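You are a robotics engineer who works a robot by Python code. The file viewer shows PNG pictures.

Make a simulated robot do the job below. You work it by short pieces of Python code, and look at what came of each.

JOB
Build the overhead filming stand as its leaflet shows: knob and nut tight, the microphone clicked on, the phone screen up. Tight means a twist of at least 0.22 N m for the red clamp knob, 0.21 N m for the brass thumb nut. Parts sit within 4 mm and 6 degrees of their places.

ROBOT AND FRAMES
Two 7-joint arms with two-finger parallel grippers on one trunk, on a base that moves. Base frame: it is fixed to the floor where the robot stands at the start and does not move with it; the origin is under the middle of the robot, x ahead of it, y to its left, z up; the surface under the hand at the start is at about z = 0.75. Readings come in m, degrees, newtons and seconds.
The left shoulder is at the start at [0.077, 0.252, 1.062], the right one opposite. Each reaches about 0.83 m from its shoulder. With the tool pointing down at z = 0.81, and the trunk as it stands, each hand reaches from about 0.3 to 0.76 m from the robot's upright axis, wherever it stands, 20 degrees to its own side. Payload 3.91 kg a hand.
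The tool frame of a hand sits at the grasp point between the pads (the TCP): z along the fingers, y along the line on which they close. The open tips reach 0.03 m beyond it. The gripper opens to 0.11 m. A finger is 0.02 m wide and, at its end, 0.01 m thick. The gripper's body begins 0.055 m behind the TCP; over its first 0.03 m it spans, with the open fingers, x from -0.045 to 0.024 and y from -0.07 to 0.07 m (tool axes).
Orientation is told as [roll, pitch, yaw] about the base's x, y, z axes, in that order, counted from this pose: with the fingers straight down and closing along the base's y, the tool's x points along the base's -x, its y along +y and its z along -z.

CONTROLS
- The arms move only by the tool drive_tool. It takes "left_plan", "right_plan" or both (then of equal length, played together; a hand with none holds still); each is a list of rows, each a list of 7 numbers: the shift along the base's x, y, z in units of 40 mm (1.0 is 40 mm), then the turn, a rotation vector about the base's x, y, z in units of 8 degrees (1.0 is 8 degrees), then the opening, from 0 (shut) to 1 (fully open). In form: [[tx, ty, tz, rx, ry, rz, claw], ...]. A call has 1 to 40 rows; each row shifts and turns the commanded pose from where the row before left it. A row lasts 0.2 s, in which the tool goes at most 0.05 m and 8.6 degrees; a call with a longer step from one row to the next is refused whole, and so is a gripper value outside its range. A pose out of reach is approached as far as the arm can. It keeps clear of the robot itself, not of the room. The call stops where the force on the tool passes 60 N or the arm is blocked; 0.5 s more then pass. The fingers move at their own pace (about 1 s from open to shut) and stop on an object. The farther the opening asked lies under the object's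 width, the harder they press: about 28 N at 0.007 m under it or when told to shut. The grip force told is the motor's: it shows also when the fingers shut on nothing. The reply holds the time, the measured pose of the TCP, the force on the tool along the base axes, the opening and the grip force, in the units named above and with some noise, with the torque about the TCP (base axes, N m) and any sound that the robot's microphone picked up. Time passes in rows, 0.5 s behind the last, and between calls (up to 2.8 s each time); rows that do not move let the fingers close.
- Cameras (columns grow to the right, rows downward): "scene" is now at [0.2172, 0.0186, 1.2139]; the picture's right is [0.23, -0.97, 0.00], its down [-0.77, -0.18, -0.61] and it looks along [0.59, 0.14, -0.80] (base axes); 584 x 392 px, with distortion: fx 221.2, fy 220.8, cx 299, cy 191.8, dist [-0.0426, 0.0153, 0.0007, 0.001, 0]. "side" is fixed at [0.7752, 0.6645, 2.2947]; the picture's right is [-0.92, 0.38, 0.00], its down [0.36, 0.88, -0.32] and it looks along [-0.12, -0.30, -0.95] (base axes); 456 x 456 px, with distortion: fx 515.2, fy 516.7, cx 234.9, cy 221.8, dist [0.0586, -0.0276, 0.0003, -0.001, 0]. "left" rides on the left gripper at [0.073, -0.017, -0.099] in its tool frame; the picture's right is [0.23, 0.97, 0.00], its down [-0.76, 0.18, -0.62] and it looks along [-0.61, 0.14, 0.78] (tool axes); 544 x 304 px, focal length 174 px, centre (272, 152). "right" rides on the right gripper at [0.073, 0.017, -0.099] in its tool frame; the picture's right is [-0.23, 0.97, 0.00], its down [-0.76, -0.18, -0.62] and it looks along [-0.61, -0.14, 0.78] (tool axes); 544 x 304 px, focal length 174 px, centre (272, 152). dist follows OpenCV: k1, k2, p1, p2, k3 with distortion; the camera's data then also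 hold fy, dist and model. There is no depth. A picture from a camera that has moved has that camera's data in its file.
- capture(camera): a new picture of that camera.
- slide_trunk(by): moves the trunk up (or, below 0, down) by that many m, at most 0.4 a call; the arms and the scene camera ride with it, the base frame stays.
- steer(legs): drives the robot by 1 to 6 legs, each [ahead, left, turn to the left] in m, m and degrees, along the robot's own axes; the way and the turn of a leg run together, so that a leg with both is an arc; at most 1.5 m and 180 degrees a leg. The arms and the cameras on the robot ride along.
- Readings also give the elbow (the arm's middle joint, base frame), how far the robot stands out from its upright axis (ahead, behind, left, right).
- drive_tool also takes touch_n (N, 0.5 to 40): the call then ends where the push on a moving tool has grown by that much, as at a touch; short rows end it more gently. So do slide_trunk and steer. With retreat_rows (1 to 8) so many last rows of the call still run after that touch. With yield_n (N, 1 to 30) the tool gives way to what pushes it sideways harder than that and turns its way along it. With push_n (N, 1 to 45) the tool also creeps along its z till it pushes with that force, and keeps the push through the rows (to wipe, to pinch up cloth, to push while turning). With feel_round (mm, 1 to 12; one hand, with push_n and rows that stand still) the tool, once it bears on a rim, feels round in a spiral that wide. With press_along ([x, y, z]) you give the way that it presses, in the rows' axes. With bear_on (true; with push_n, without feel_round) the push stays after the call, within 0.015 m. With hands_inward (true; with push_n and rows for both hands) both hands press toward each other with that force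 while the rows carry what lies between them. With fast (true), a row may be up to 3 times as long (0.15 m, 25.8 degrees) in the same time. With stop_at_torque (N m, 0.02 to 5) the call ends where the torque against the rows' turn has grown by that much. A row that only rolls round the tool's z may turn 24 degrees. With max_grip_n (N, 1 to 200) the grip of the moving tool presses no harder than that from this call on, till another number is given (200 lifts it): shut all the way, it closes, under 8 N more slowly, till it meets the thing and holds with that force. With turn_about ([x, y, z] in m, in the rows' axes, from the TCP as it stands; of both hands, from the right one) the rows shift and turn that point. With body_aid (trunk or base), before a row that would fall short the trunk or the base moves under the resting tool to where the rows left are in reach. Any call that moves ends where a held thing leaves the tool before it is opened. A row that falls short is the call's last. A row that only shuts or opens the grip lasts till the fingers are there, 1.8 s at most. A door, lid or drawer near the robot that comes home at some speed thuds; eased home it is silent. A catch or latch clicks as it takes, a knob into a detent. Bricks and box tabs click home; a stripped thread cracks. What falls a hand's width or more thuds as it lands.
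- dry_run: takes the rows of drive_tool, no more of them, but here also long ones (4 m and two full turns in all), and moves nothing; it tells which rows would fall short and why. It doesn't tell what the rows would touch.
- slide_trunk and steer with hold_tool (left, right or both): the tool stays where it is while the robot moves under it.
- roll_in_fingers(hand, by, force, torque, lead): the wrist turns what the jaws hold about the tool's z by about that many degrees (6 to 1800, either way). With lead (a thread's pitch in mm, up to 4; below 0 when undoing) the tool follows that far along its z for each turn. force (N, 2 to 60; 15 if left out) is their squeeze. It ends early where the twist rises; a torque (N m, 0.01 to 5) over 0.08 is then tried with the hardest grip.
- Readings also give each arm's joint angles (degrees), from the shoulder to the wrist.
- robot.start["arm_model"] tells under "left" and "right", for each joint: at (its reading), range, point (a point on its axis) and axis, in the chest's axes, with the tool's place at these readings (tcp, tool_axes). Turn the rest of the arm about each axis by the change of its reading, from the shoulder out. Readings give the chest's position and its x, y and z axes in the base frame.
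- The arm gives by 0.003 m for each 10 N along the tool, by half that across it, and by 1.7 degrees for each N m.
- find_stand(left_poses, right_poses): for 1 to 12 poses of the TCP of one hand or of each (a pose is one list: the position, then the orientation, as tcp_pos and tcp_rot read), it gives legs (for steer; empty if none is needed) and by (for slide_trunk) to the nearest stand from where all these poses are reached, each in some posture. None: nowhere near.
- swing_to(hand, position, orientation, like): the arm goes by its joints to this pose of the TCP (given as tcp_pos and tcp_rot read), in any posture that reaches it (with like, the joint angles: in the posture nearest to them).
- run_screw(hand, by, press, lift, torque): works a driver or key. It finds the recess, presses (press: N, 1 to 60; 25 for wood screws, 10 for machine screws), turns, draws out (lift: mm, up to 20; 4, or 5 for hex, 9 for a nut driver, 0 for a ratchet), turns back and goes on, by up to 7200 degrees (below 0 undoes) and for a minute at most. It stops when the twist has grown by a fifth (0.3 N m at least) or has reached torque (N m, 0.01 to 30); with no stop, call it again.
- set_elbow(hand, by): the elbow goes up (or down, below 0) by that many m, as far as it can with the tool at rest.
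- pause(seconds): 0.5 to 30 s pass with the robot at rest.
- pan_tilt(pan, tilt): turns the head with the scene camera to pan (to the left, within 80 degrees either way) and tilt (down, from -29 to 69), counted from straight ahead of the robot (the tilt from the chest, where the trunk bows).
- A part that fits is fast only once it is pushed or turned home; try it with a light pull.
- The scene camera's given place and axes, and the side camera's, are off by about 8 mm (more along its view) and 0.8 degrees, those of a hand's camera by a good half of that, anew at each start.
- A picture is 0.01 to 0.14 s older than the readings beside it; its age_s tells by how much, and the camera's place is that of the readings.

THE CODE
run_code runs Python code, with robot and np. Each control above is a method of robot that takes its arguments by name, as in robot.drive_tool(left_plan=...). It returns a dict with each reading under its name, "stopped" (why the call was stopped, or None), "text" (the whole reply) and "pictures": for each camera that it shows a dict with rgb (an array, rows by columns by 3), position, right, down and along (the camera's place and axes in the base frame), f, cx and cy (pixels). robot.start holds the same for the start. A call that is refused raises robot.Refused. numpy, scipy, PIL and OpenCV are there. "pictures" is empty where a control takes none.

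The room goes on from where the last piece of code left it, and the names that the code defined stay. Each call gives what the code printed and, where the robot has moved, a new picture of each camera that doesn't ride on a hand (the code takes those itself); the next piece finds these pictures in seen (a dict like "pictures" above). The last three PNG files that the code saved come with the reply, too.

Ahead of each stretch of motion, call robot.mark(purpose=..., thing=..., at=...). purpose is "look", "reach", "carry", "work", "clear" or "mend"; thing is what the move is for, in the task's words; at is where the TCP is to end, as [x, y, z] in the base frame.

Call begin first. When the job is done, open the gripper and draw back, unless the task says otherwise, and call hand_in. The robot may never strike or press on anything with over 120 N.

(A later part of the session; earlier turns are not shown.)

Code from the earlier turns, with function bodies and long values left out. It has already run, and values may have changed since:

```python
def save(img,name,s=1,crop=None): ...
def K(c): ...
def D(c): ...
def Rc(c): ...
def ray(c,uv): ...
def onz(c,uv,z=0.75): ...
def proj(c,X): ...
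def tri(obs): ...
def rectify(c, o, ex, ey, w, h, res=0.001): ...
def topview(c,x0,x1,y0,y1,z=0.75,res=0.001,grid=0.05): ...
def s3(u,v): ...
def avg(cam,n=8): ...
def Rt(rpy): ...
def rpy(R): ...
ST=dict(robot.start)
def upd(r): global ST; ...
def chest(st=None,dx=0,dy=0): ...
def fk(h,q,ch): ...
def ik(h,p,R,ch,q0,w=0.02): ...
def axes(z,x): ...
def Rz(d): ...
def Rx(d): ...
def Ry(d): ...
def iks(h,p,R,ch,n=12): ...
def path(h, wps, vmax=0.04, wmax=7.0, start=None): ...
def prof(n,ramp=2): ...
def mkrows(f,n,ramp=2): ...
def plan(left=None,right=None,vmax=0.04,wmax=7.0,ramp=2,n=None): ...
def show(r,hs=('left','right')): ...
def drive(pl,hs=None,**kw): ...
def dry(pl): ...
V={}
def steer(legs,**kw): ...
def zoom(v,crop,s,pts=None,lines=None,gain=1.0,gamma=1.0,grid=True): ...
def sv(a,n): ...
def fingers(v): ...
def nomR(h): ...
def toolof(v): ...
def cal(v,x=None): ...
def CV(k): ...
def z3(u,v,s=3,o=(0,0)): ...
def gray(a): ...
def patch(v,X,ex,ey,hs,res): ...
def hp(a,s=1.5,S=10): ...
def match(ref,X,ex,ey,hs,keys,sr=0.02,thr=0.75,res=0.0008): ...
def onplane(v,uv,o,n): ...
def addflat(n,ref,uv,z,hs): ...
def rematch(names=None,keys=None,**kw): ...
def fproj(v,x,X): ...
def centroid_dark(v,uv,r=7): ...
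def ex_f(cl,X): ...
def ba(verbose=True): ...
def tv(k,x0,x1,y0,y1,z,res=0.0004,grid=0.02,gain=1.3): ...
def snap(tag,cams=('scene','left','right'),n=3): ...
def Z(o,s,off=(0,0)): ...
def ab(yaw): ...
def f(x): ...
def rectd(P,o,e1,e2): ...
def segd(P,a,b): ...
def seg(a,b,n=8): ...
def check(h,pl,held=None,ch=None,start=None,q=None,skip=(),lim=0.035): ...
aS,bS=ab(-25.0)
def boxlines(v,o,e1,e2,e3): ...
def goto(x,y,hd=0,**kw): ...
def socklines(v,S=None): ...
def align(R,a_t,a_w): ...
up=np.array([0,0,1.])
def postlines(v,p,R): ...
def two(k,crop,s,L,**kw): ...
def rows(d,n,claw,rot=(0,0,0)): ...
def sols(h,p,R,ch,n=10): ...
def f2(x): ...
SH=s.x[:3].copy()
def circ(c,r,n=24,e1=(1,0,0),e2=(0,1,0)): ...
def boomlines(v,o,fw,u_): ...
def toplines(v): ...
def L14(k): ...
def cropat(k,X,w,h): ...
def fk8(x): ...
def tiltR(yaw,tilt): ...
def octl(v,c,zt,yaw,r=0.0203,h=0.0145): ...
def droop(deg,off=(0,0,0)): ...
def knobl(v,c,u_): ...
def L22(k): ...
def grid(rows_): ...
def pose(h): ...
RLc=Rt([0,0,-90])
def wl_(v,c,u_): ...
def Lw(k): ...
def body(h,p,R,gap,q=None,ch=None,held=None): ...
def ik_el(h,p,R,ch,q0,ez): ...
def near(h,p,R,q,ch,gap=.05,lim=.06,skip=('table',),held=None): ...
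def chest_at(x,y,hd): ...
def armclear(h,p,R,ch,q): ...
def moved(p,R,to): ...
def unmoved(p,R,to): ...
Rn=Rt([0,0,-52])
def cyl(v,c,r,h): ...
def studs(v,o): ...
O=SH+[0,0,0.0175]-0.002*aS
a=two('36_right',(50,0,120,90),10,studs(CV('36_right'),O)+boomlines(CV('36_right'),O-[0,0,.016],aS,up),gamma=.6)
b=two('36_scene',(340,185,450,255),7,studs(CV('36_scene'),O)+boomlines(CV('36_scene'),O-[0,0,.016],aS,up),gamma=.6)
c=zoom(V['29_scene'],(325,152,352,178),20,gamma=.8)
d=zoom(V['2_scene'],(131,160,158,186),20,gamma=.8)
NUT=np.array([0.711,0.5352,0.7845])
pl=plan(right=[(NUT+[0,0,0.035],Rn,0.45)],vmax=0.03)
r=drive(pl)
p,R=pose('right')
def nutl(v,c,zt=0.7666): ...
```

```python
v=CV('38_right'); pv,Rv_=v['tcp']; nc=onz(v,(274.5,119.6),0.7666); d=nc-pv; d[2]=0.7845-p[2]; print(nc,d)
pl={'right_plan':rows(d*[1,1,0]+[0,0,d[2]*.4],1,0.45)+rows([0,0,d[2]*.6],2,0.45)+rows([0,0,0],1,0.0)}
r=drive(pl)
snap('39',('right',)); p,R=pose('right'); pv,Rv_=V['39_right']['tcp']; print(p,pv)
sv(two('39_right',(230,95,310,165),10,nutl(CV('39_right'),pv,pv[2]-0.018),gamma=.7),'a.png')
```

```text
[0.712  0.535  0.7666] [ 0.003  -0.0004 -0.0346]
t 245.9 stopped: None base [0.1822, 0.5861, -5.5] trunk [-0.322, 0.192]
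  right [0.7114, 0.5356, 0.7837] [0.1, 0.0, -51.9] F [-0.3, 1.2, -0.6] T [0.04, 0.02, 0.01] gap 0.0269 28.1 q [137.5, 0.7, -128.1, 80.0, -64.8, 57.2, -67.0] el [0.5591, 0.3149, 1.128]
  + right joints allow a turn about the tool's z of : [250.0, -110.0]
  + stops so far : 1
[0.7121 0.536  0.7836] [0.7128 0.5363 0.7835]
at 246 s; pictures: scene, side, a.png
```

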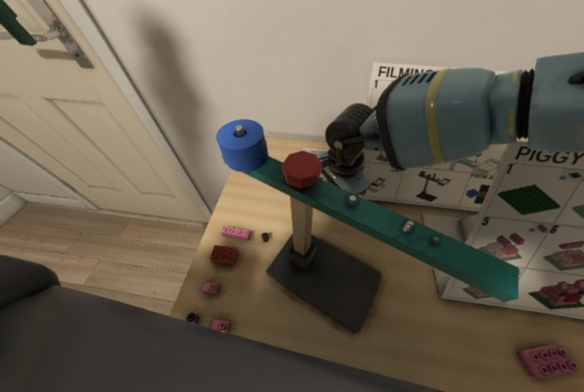

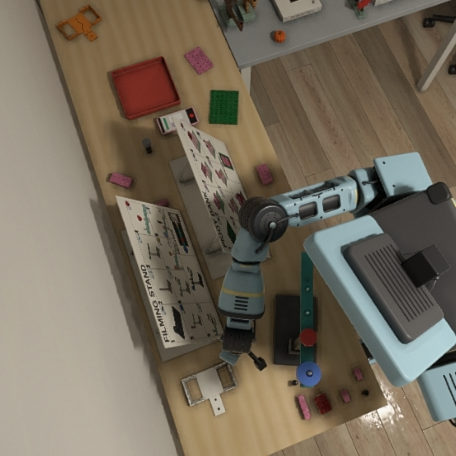

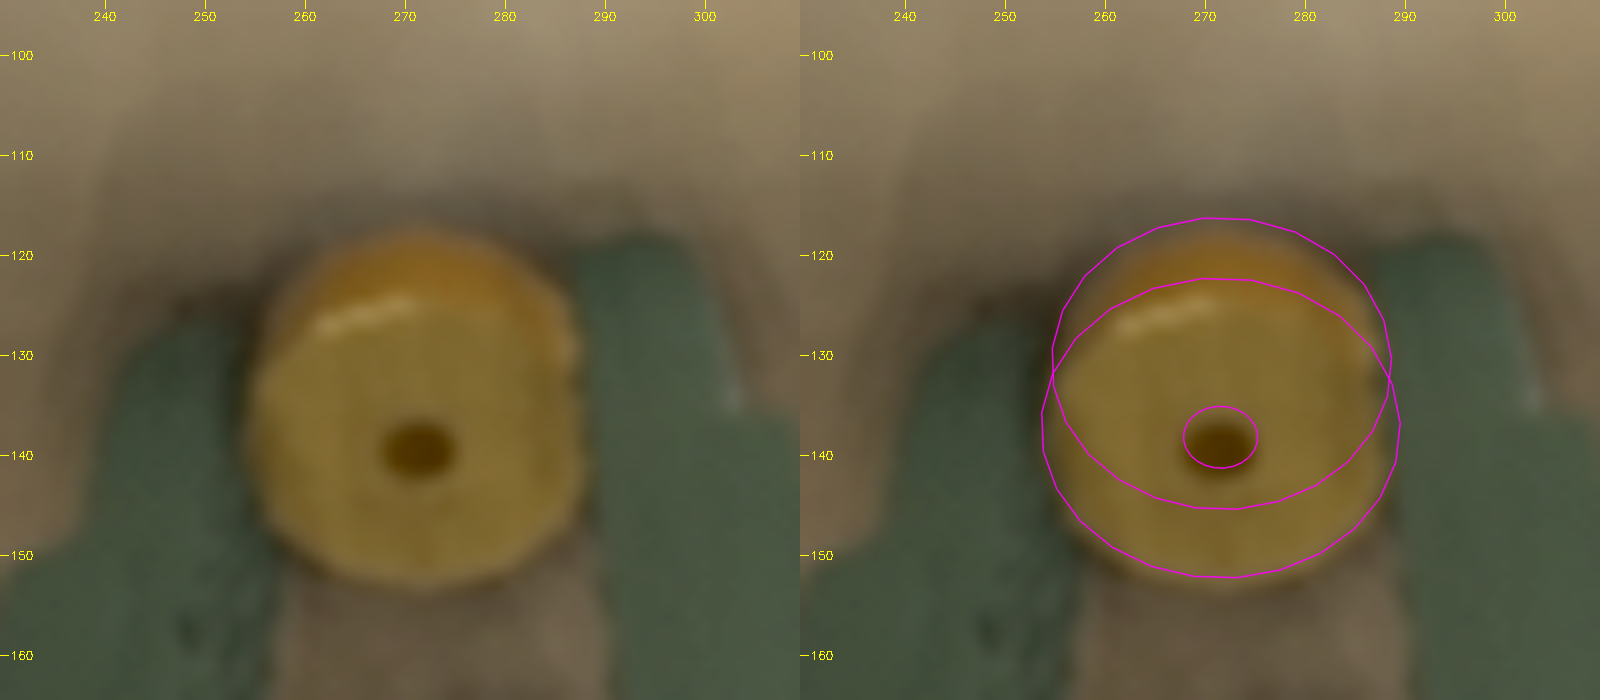

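```python
nut_dz=p[2]-0.750
pl=plan(right=[(p+[0,0,0.12],R,0),(p+[-0.005,-0.01,0.30],R,0),([0.68,0.36,1.13],R,0)],vmax=0.04); dry(pl); check('right',pl,skip=('table',),lim=.05)
robot.mark(purpose='carry',thing='brass thumb nut (held ready)',at=[0.68,0.36,1.13])
r=drive(pl)
Gc=np.array([0.8215,0.661,0.7795]); ch=chest()
qL=np.array(ST['left_joint angles']); Hc=Gc+[-0.015,0.07,0.15]
qT,e=ik_el('left',Hc,RLc,ch,np.array([110,20,-80,60,90,-85,-40.]),1.07); print(qT.round(0),e)
for u in np.linspace(0,1,7):
    q=qL+(qT-qL)*u; p_,R_,J=fk('left',q,ch); print(p_.round(2),J[3].round(2),near('left',p_,R_,q,ch))
f_,T_=path('left',[(Gc+[0,0,.05],RLc,.45),(Gc,RLc,.45)],start=(Hc,RLc)); check('left',{'left_plan':mkrows(f_,int(T_)+3)},None,ch,(Hc,RLc),qT,skip=('table',),lim=0.07)
```

```text
{'right_plan': 15} every row is in reach
right ikerr 0.0 q end [ 168.   29. -114.   83.  -52.   96.  -85.] elbow [0.44 0.17 1.27] near {('fing', 'film'): (0.039, 0), ('body', 'film'): (0.03, 0), ('fore', 'piggy'): (0.033, 0)}
t 249.5 stopped: None base [0.1822, 0.5861, -5.5] trunk [-0.322, 0.192]
  right [0.6783, 0.3592, 1.132] [0.1, 0.0, -51.9] F [-0.2, 0.2, -0.8] T [-0.01, 0.03, 0.02] gap 0.0269 28.2 q [161.8, 30.8, -103.1, 83.5, -57.7, 101.5, -81.5] el [0.454, 0.16, 1.2462]
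  + right joints allow a turn about the tool's z of : [250.0, -90.0]
  + stops so far : 1
[124.  32. -81.  77.  89. -99. -39.] 7.516115432392634e-05
[0.68 1.02 1.12] [0.39 1.1  1.21] {}
[0.64 1.12 1.06] [0.35 1.15 1.15] {}
[0.64 1.13 0.97] [0.34 1.16 1.06] {}
[0.68 1.07 0.89] [0.39 1.14 1.  ] {}
[0.74 0.95 0.86] [0.47 1.09 0.97] {}
[0.78 0.83 0.88] [0.54 1.03 1.  ] {}
[0.81 0.73 0.93] [0.59 0.95 1.07] {}
left ikerr 0.0 q end [112.  19. -87.  65.  81. -85. -39.] elbow [0.61 0.88 1.  ] near {('fore', 'w'): (0.057, 4), ('fore', 'boom'): (0.053, 5)}
at 249 s; pictures: scene, side
```

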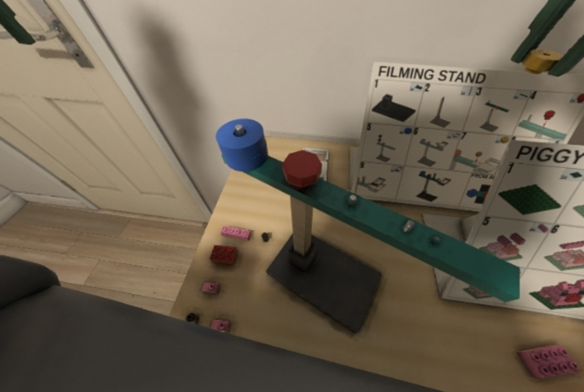

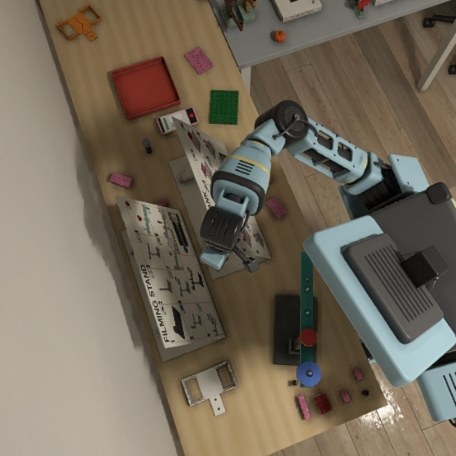

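```python
pl=plan(left=[(Hc,RLc,0.45),(Gc,RLc,0.45)],vmax=0.04); txt=robot.dry_run(**pl)['text']; print(txt)
if not txt.startswith('every'):
    robot.mark(purpose='reach',thing='white phone cradle',at=Gc.tolist())
    try:
        r=upd(robot.swing_to(hand='left',position=Hc.tolist(),orientation=[0,0,-90],like=qT.round(1).tolist())); show(r)
        snap('40',('left','side'))
        sv(tv('40_left',0.73,0.91,0.54,0.71,0.755,0.00025,gain=1),'a.png')
    except robot.Refused as e: print('refused',e)
```

```text
left hand would fall short: row 11, 12, 13, 14, 15 (row 11: joint 2 at its end (1 is at the shoulder); short by 0.026 m and 0.0 degrees; another posture of the arm reaches the last pose; with body_aid the robot looks for a place from which the rows are in reach)
t 254.4 stopped: None base [0.1822, 0.5861, -5.5] trunk [-0.322, 0.192]
  left [0.8071, 0.7306, 0.9285] [0.0, -0.1, -89.9] F [0.3, -0.3, 0.0] T [-0.01, 0.01, -0.01] gap 0.0544 0.0 q [123.7, 31.5, -81.8, 77.3, 89.2, -98.8, -38.6] el [0.592, 0.9477, 1.0728]
  right [0.6785, 0.3592, 1.1315] [0.1, 0.0, -51.9] F [-0.2, -0.1, -0.7] T [0.0, -0.01, -0.01] gap 0.0269 28.2 q [161.5, 30.8, -103.2, 83.7, -57.8, 101.2, -81.4] el [0.4537, 0.1609, 1.2462]
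  + stops so far : 1
at 254 s; pictures: scene, side, a.png
```

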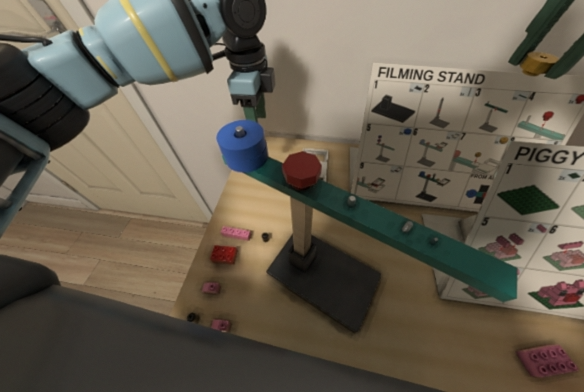

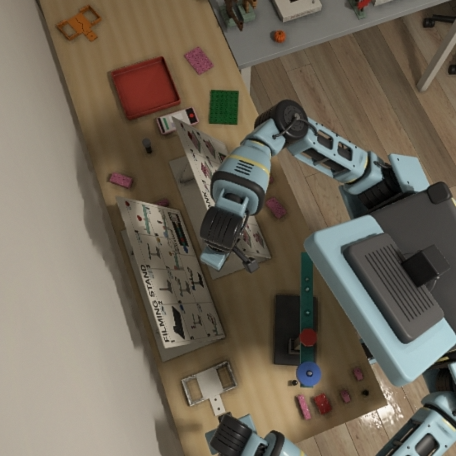

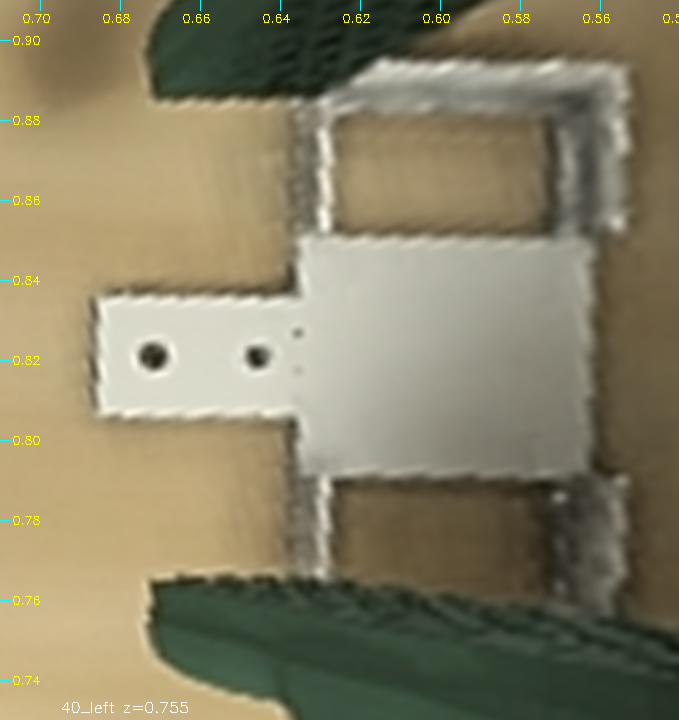

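```python
Gc=np.array([0.821,0.660,0.7795])
pl=plan(left=[(Gc+[0,0.008,0.06],RLc,0.44),(Gc+[0,0,0.014],RLc,0.44)],vmax=0.03); dry(pl); check('left',pl,skip=('table',),lim=.07)
r=drive(pl)
snap('41',('left',)); print(V['41_left']['tcp'][0],rpy(V['41_left']['tcp'][1]))
sv(tv('41_left',0.77,0.87,0.55,0.71,0.755,0.00015,gain=1,grid=0.01),'a.png')
```

```text
{'left_plan': 8} every row is in reach
left ikerr 0.0 q end [113.  19. -87.  65.  82. -86. -38.] elbow [0.61 0.88 1.01] near {('fore', 'w'): (0.057, 6), ('fore', 'boom'): (0.052, 7)}
t 256.6 stopped: None base [0.1822, 0.5861, -5.5] trunk [-0.322, 0.192]
  left [0.8215, 0.6594, 0.7952] [-0.3, 0.0, -89.9] F [0.5, 0.3, -0.3] T [-0.02, -0.04, -0.02] gap 0.049 0.0 q [112.8, 19.3, -86.4, 65.2, 81.8, -86.7, -38.5] el [0.6068, 0.8807, 1.0067]
  + left joints allow a turn about the tool's z of : [130.0, -210.0]
  + stops so far : 1
[0.8219 0.6613 0.7948] [ -0.1748   0.0014 -89.9155]
at 257 s; pictures: scene, side, a.png
```

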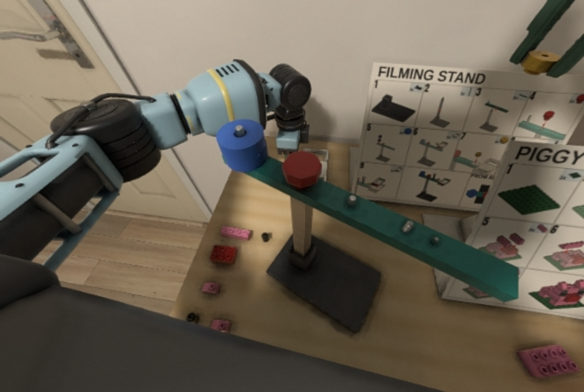

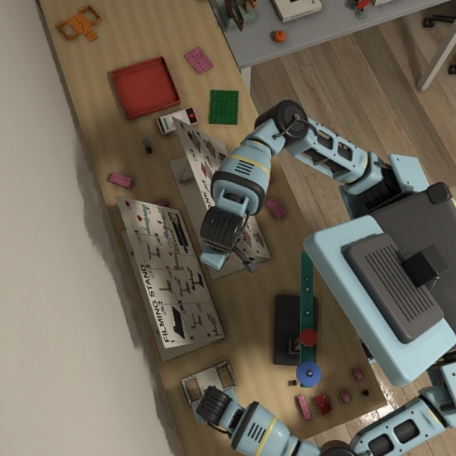

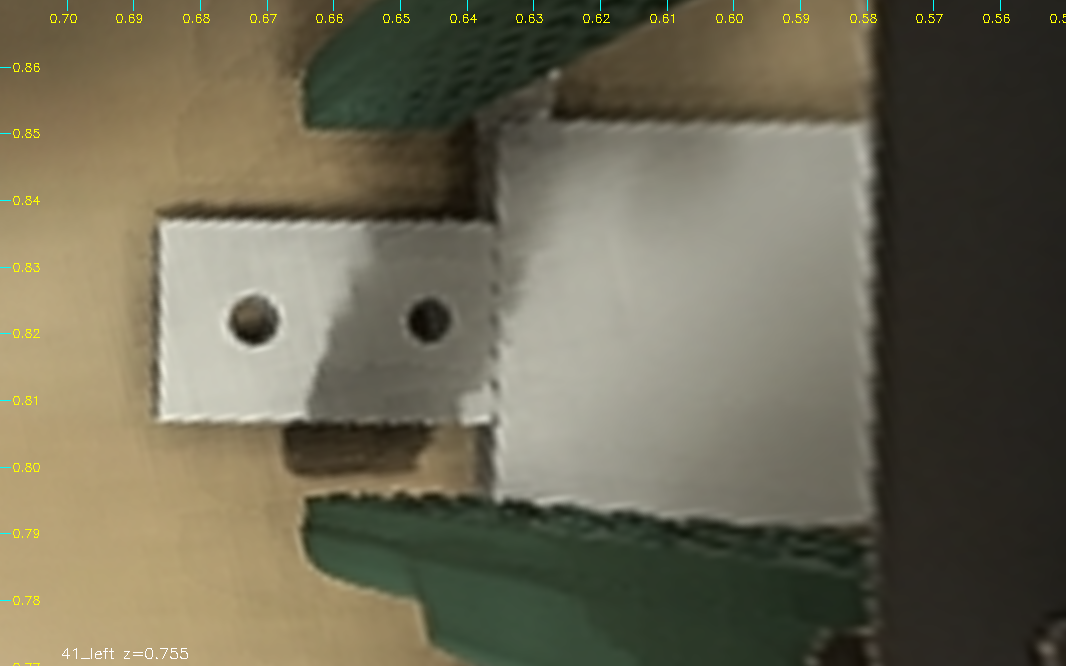

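```python
r=drive({'left_plan':rows([0,-0.001,-0.011],2,0.44)+rows([0,0,-0.011],7,0.44)},touch_n=2.5)
p,R=pose('left'); print(p)
```

```text
t 258.5 stopped: stopped in row 7 (left hand): the force on the tool changed by as much as was asked; the commanded pose now lies on the row's line, as far along as the tool got base [0.1822, 0.5861, -5.5] trunk [-0.323, 0.192]
  left [0.8207, 0.6596, 0.7802] [-0.2, 0.0, -89.9] F [-0.4, -0.7, 0.5] T [0.0, -0.01, 0.0] gap 0.049 0.1 q [112.2, 19.0, -88.2, 64.4, 82.1, -84.7, -38.7] el [0.6075, 0.8808, 1.0036]
  + left joints allow a turn about the tool's z of : [130.0, -210.0]
  + stops so far : 1
  + stopped in row 7 (left hand) : the force on the tool changed by as much as was asked; the commanded pose now lies on the row's line, as far along as the tool got
[0.8204 0.6601 0.78  ]
at 259 s; pictures: scene, side
```

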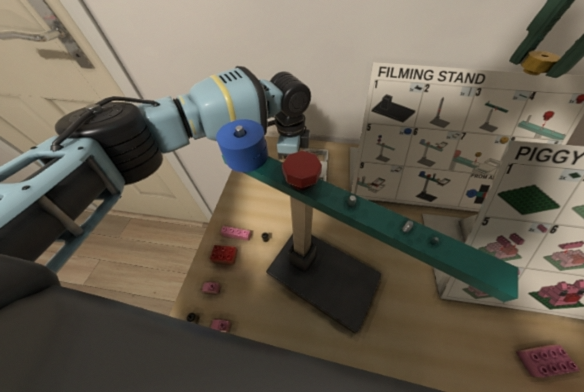

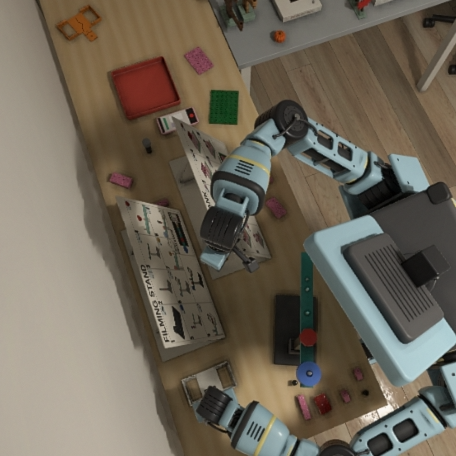

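```python
r=drive({'left_plan':rows([0,0,0],1,0.0)})
snap('42',('left',)); pv,Rv_=V['42_left']['tcp']; print(pv,rpy(Rv_))
sv(tv('42_left',0.77,0.87,0.58,0.71,pv[2]-0.025,0.00012,gain=1,grid=0.01),'a.png')
```

```text
t 259.3 stopped: None base [0.1822, 0.5861, -5.5] trunk [-0.323, 0.192]
  left [0.8191, 0.6606, 0.7805] [-0.2, 0.0, -89.9] F [-0.1, -0.5, -0.3] T [-0.04, -0.02, 0.01] gap 0.0289 27.8 q [112.2, 19.1, -88.2, 64.8, 82.1, -84.7, -38.5] el [0.6079, 0.8797, 1.0036]
  + left_mean force : [-0.3, -0.04, -0.01]
  + right_mean force : [-0.3, 0.03, -0.65]
  + left joints allow a turn about the tool's z of : [130.0, -210.0]
  + stops so far : 1
[0.8204 0.6605 0.7814] [ -0.2482  -0.0394 -89.8398]
at 259 s; pictures: scene, side, a.png
```

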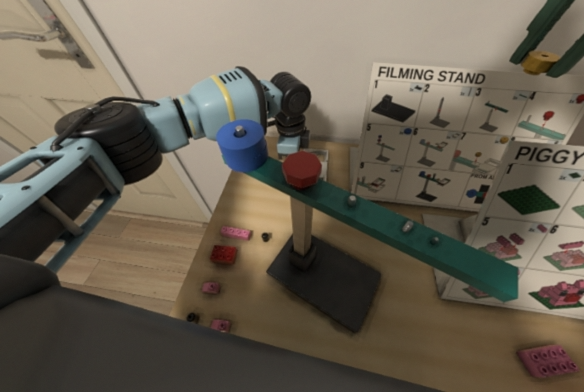

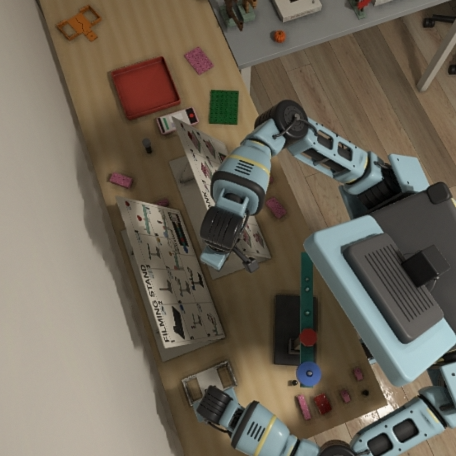

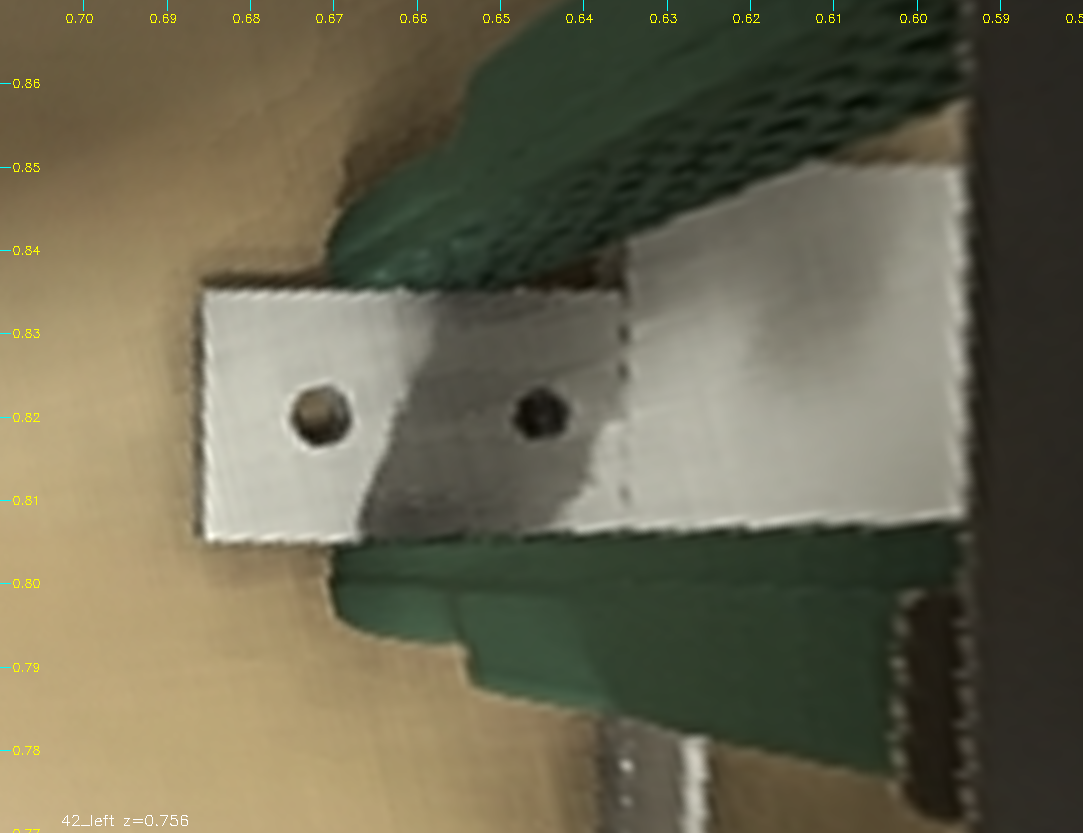

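```python
ch_t=np.array([0.0110,-0.0002,0.030]); cup_t=Rv_.T@up; cfw_t=Rv_.T@np.array([0.0002/0.0263,-1,0]); cfw_t/=np.linalg.norm(cfw_t); print(cup_t,cfw_t)
csd_t=np.cross(cup_t,cfw_t)
heldc=(np.array([ch_t+cfw_t*a_+csd_t*b_+cup_t*.007 for a_ in(.036,.073,.11) for b_ in(-.07,0,.07)]),0.008)
p,R=pose('left')
pl=plan(left=[(p+[0,0.003,0.06],R,0),(p+[-0.01,0.025,0.22],R,0),([0.78,0.69,1.12],Rz(-20)@R,0)],vmax=0.035); dry(pl); pe,Re,qe=check('left',pl,heldc,skip=('table',),lim=.06)
robot.mark(purpose='carry',thing='white phone cradle',at=[0.503,0.484,1.047])
r=drive(pl)
snap('43',('left',))
sv(np.hstack([zoom(V[k],(220,90,320,190),6,gamma=1.0) for k in('42_left','43_left')]),'a.png')
Db=[0.05,0.42,0]; chD=chest_at(*Db); st=moved(*pose('left'),Db)
Rcp=Rt([0,0,-115]); Gcp=SH+0.118*aS+[0,0,0.0175]-Rcp@ch_t; print(st[0],Gcp)
f_,T_=path('left',[(Gcp+[0,0,.05],Rcp,0),(Gcp,Rcp,0)],start=st); check('left',{'left_plan':mkrows(f_,int(T_)+3)},heldc,chD,st,None,skip=('table',),lim=0.05)
```

```text
[-0.0007 -0.0043 -1.    ] [-1.      0.0048  0.0007]
{'left_plan': 12} every row is in reach
left ikerr 0.0 q end [ 144.   21.  -82.   63.  103. -113.  -58.] elbow [0.58 0.89 1.18] near {('fore', 'boom'): (0.052, 0), ('fore', 'w'): (0.057, 1), ('held', 'film'): (0.057, 0)}
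t 262.1 stopped: None base [0.1822, 0.5861, -5.5] trunk [-0.323, 0.192]
  left [0.7798, 0.6885, 1.1202] [0.0, 0.0, -110.0] F [0.3, 0.2, -0.6] T [0.03, 0.0, -0.01] gap 0.0289 28.0 q [146.8, 21.2, -86.1, 63.9, 105.7, -110.9, -58.0] el [0.5795, 0.8936, 1.1929]
  + left joints allow a turn about the tool's z of : [110.0, -240.0]
  + stops so far : 1
[0.6345 0.5797 1.1202] [0.5031 0.4838 1.0472]
left ikerr 0.0 q end [ 143.   23.  -84.  100.  111. -100.  -35.] elbow [0.42 0.77 1.17] near {('held', 'knob'): (0.046, 0), ('fing', 'boom'): (-0.003, 7), ('held', 'boom'): (-0.008, 7)}
at 262 s; pictures: scene, side, a.png
```

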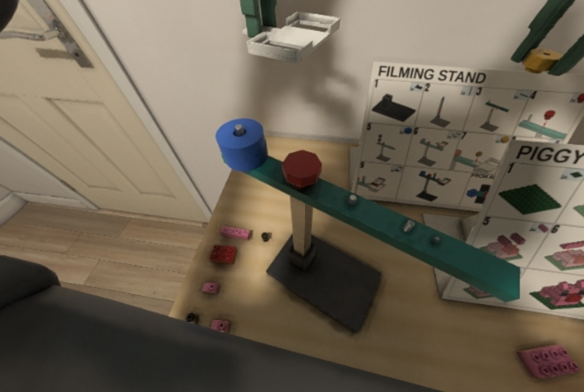

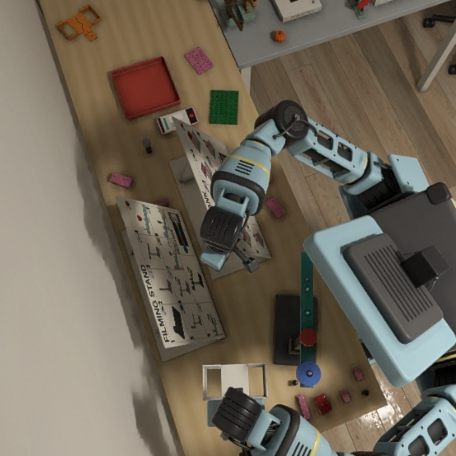

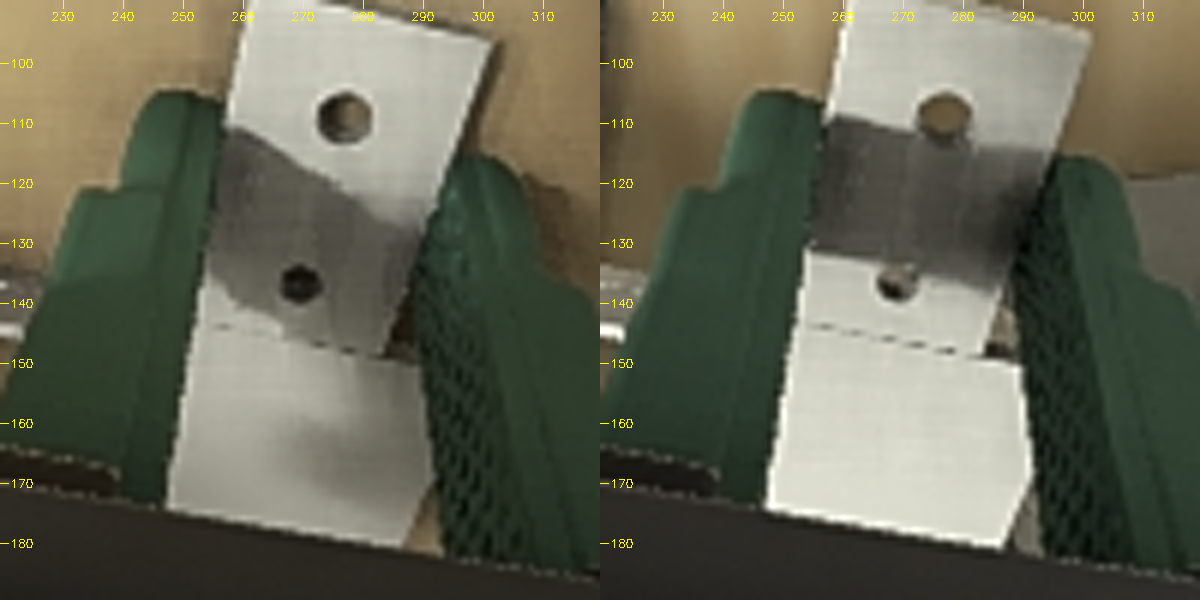

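```python
r=goto(*Db)
snap('44',('scene','right','side'))
Rcp=align(Rt([0,0,-115]),cup_t,up); fw=Rcp@cfw_t; Rcp=Rz(np.degrees(np.arctan2(np.cross(fw,aS)[2],fw@aS)))@Rcp
STUD=SH+0.118*aS+[0,0,0.0175]
Gcp=STUD-Rcp@ch_t
pl=plan(left=[(Gcp+[0.03,0,0.065],Rcp,0),(Gcp+0.012*aS+[0,0,0.04],Rcp,0)],vmax=0.03); dry(pl); check('left',pl,heldc,skip=('table',),lim=.04)
r=drive(pl,hs=['left'])
snap('45',('left','scene'))
def studs(v,s0,fw=aS): return cyl(v,s0-0.06*fw,.004,.011)+cyl(v,s0,.0033,.013)+cyl(v,s0+0.026*fw,.003,.005)+boomlines(v,s0-0.12*fw-[0,0,.016],fw,up)
sv(grid([[two('45_left',(230,10,330,120),8,studs(CV('45_left'),STUD),gamma=.8)]]),'a.png')
sv(grid([[two('44_scene',cropat('44_scene',STUD,100,70),8,studs(CV('44_scene'),STUD),gamma=.7)]]),'b.png')
```

```text
t 264.8 stopped: None base [0.0578, 0.4124, -0.1] trunk [-0.321, 0.194]
  left [0.643, 0.5733, 1.1188] [0.0, -0.1, -104.8] F [0.4, -0.6, -0.3] T [0.01, -0.01, -0.01] gap 0.0289 28.0 q [146.8, 21.2, -86.1, 63.6, 105.6, -111.1, -58.6] el [0.4231, 0.757, 1.1892]
  right [0.5738, 0.2364, 1.1315] [0.1, 0.0, -46.4] F [0.2, 0.2, -1.2] T [0.0, -0.02, 0.0] gap 0.0269 28.5 q [161.8, 30.7, -103.1, 83.4, -57.6, 101.6, -81.5] el [0.3705, 0.0166, 1.244]
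  + stops so far : 1
{'left_plan': 9} every row is in reach
left ikerr 0.0 q end [ 147.   21.  -81.   97.  115. -104.  -35.] elbow [0.42 0.76 1.19] near {('fing', 'boom'): (0.033, 8), ('held', 'boom'): (0.032, 8)}
t 267.1 stopped: None base [0.0577, 0.4123, -0.1] trunk [-0.321, 0.194]
  left [0.4986, 0.4715, 1.0885] [-0.1, 0.1, -115.2] F [0.5, 0.2, -1.7] T [0.06, -0.02, -0.03] gap 0.0289 27.9 q [149.2, 21.6, -84.5, 97.3, 117.1, -101.3, -35.6] el [0.4186, 0.7601, 1.2038]
  + left joints allow a turn about the tool's z of : [140.0, -220.0]
  + stops so far : 1
at 267 s; pictures: scene, side, a.png, b.png
```

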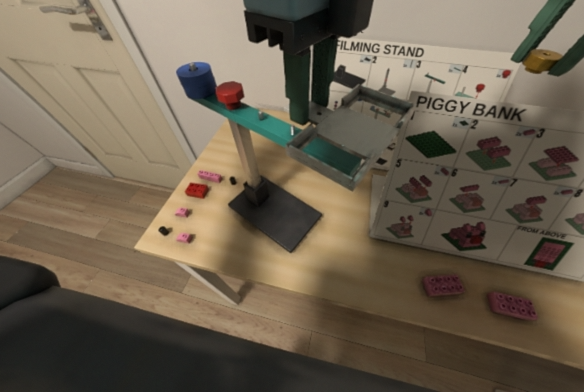

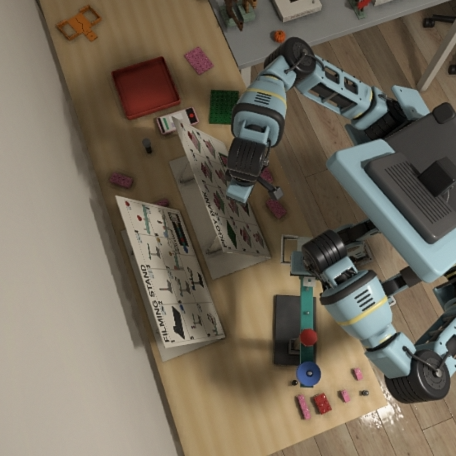

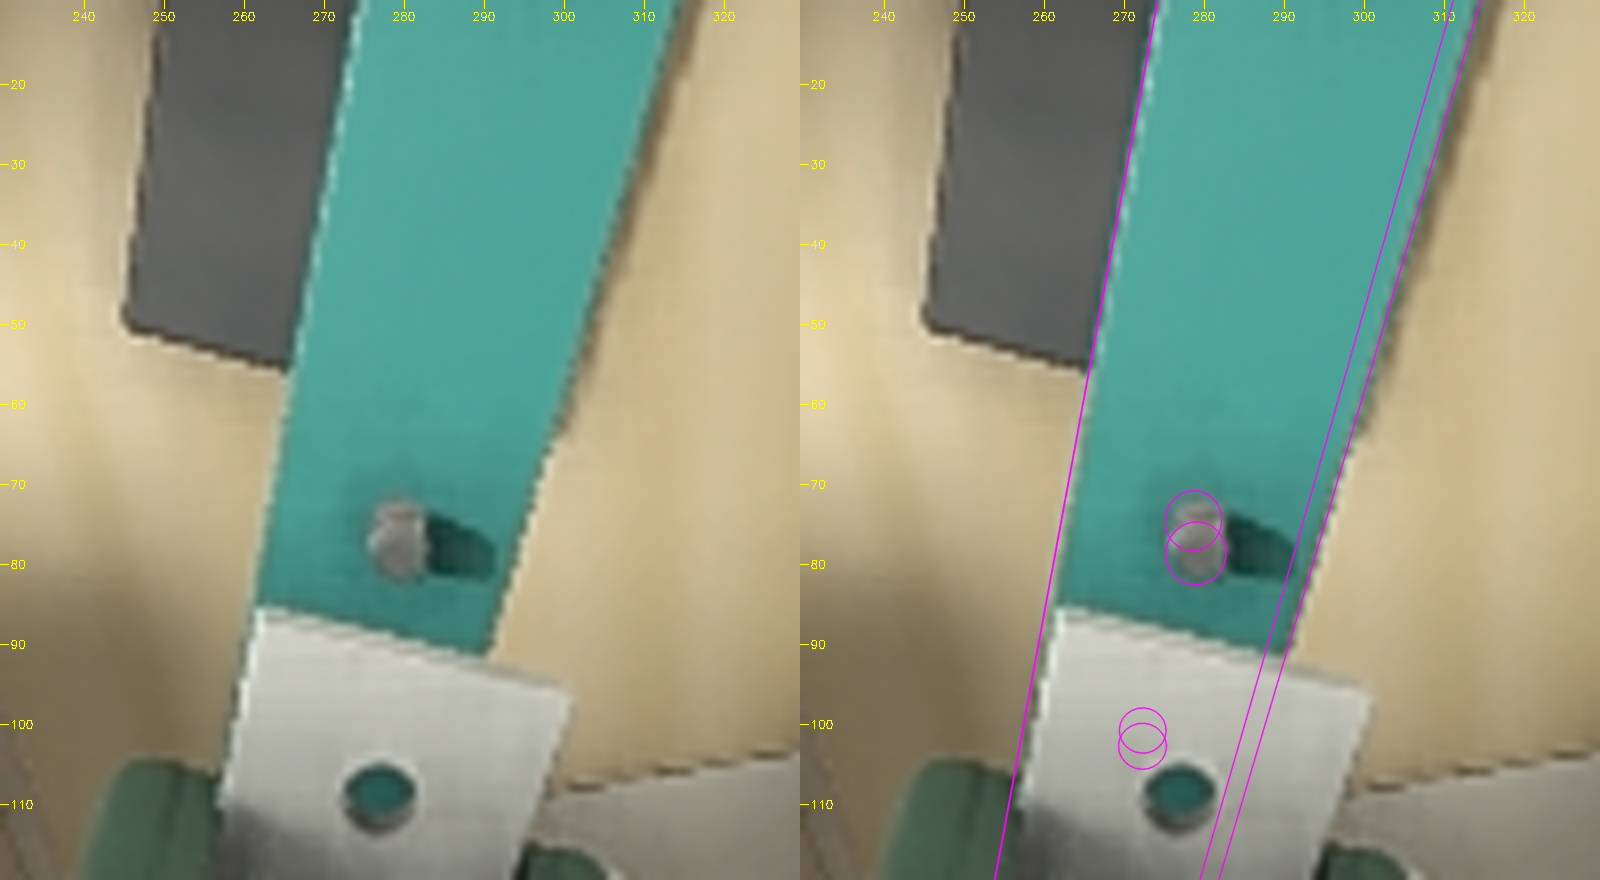

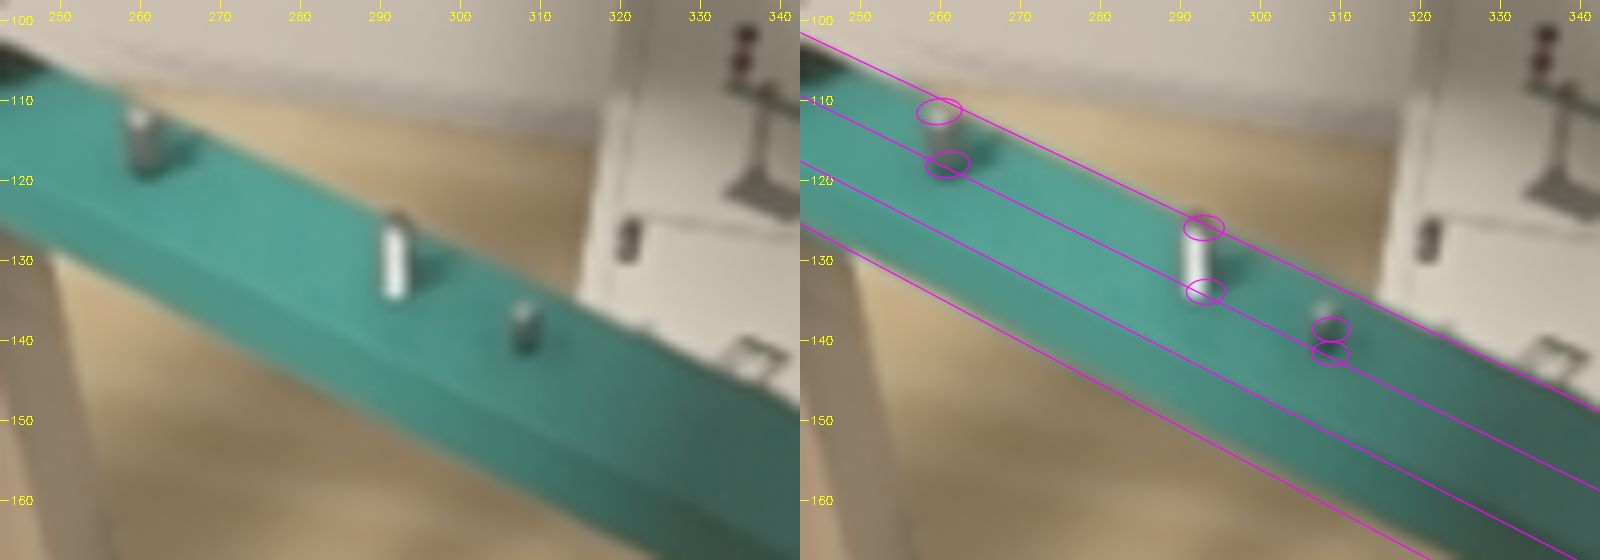

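```python
v=CV('45_left'); pv,Rv_=v['tcp']; pm,_=pose('left'); dz=pv[2]-pm[2]
st_top=onz(v,(279.3,78.8),STUD[2]+0.0145+dz); st_bot=onz(v,(279.0,74.9),STUD[2]+dz); hole=onplane(v,(277.0,109.2),pv+0.025*Rv_[:,2],Rv_[:,2]); print(st_top,st_bot,hole,pv+Rv_@ch_t,Rv_@cup_t,Rv_@cfw_t)
d=((st_top+st_bot)/2-hole)*[1,1,0]; h=pm[2]+(Rv_@ch_t)[2]-STUD[2]; print(d,h)
pl={'left_plan':rows(d*0.6+[0,0,-0.010],1,0)+rows(d*0.4+[0,0,-0.008],1,0)+rows([0,0,-(h-0.018)-0.004],10,0)}
r=drive(pl,touch_n=2.5)
snap('46',('left','scene')); p,R=pose('left'); print(p+R@ch_t,STUD)
sv(grid([[zoom(V['46_left'],(240,80,320,160),9),zoom(V['46_scene'],(260,100,360,180),9,gamma=.7)]]),'a.png')
```

```text
[0.5079 0.4941 1.0314] [0.5078 0.4935 1.0169] [0.5029 0.4811 1.0628] [0.5028 0.481  1.0578] [-0.0024 -0.0016  1.    ] [-0.4201 -0.9075 -0.0025]
[ 0.005   0.0126 -0.    ] 0.04097153664451758
t 269.7 stopped: stopped in row 8 (left hand): the force on the tool changed by as much as was asked; the commanded pose now lies on the row's line, as far along as the tool got base [0.0577, 0.4123, -0.1] trunk [-0.319, 0.195]
  left [0.5039, 0.4842, 1.0596] [-0.1, 0.1, -115.2] F [-0.9, 0.9, -0.3] T [0.02, -0.04, 0.02] gap 0.0289 28.0 q [147.2, 24.5, -86.4, 100.8, 114.9, -99.0, -36.2] el [0.4159, 0.7754, 1.1917]
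  + left joints allow a turn about the tool's z of : [140.0, -220.0]
  + stops so far : 1
  + stopped in row 8 (left hand) : the force on the tool changed by as much as was asked; the commanded pose now lies on the row's line, as far along as the tool got
[0.5079 0.4948 1.0296] [0.5076 0.4939 1.0172]
at 270 s; pictures: scene, side, a.png
```

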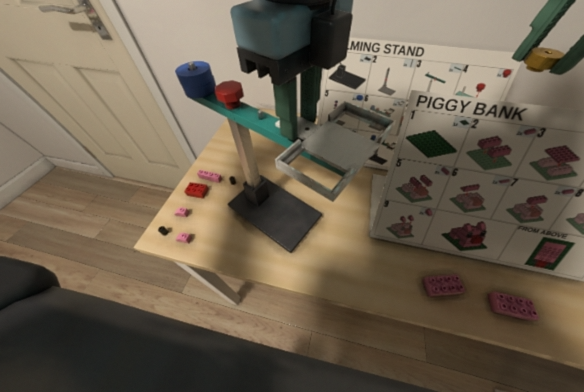

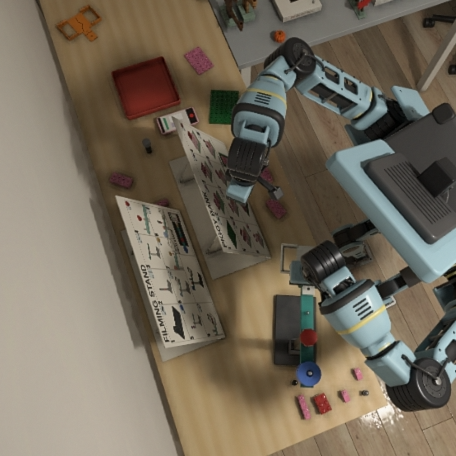

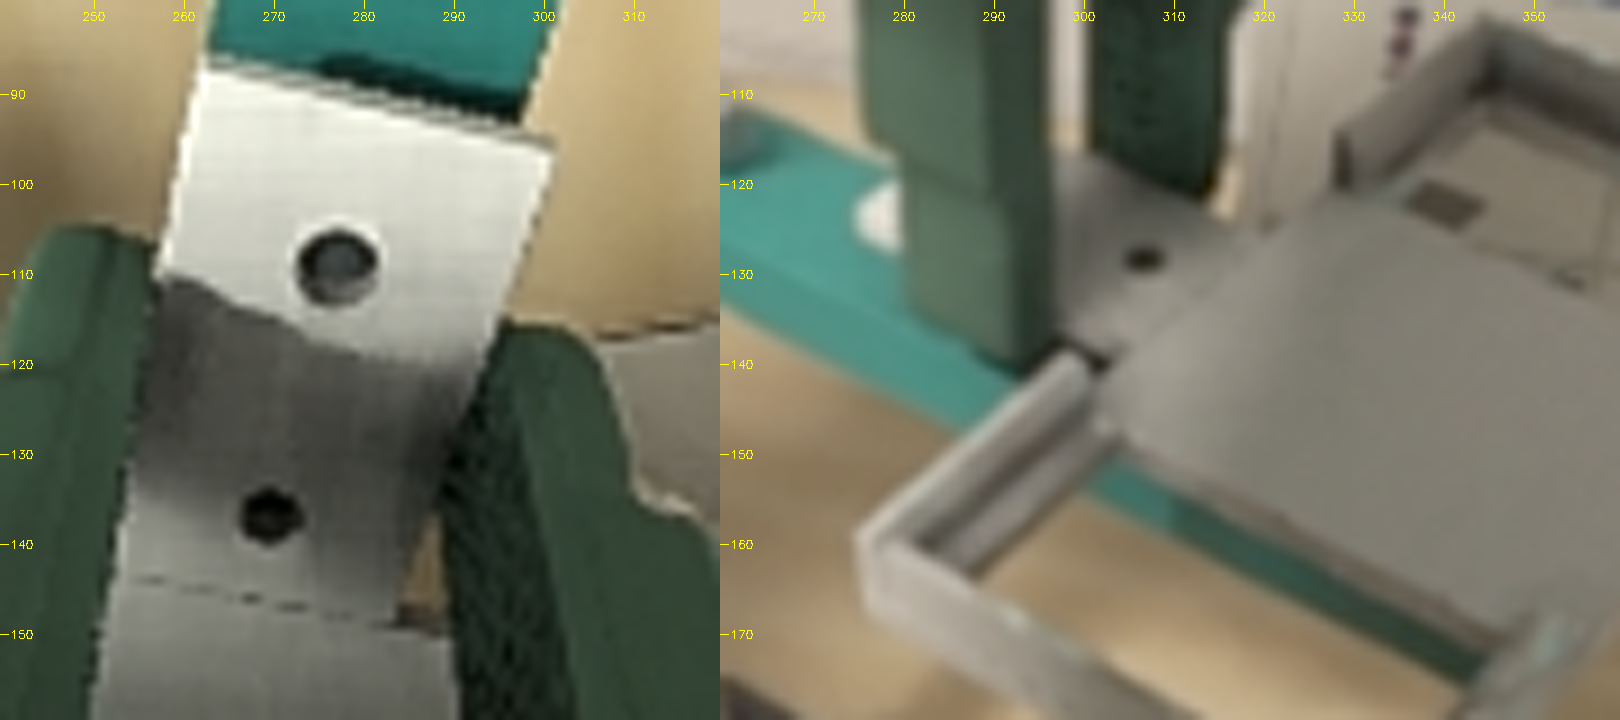

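```python
v=avg('left',12); v['cam']='left'; v['tcp']=toolof(v); V['46_left'].update(rgb=v['rgb'])
vv=CV('46_left'); pv,Rv_=vv['tcp']; hc=onplane(vv,(277.0,109.2),pv+0.025*Rv_[:,2],Rv_[:,2])
L=[proj(vv,circ(hc,.0036)),proj(vv,circ(hc-[0,0,.005],.0036)),proj(vv,circ(hc-[0,0,.003],.003))]
sv(grid([[zoom(V['45_left'],(267,99,287,119),25,gamma=.7),zoom(V['46_left'],(267,99,287,119),25,gamma=.7),zoom(V['46_left'],(267,99,287,119),25,lines=L,gamma=.7)]]),'a.png')
sv(grid([[two('46_left',(240,0,340,110),7,studs(vv,hc*[1,1,0]+[0,0,STUD[2]+pv[2]-p[2]]),gamma=.8)]]),'b.png')
```

```text
at 270 s; pictures: a.png, b.png
```

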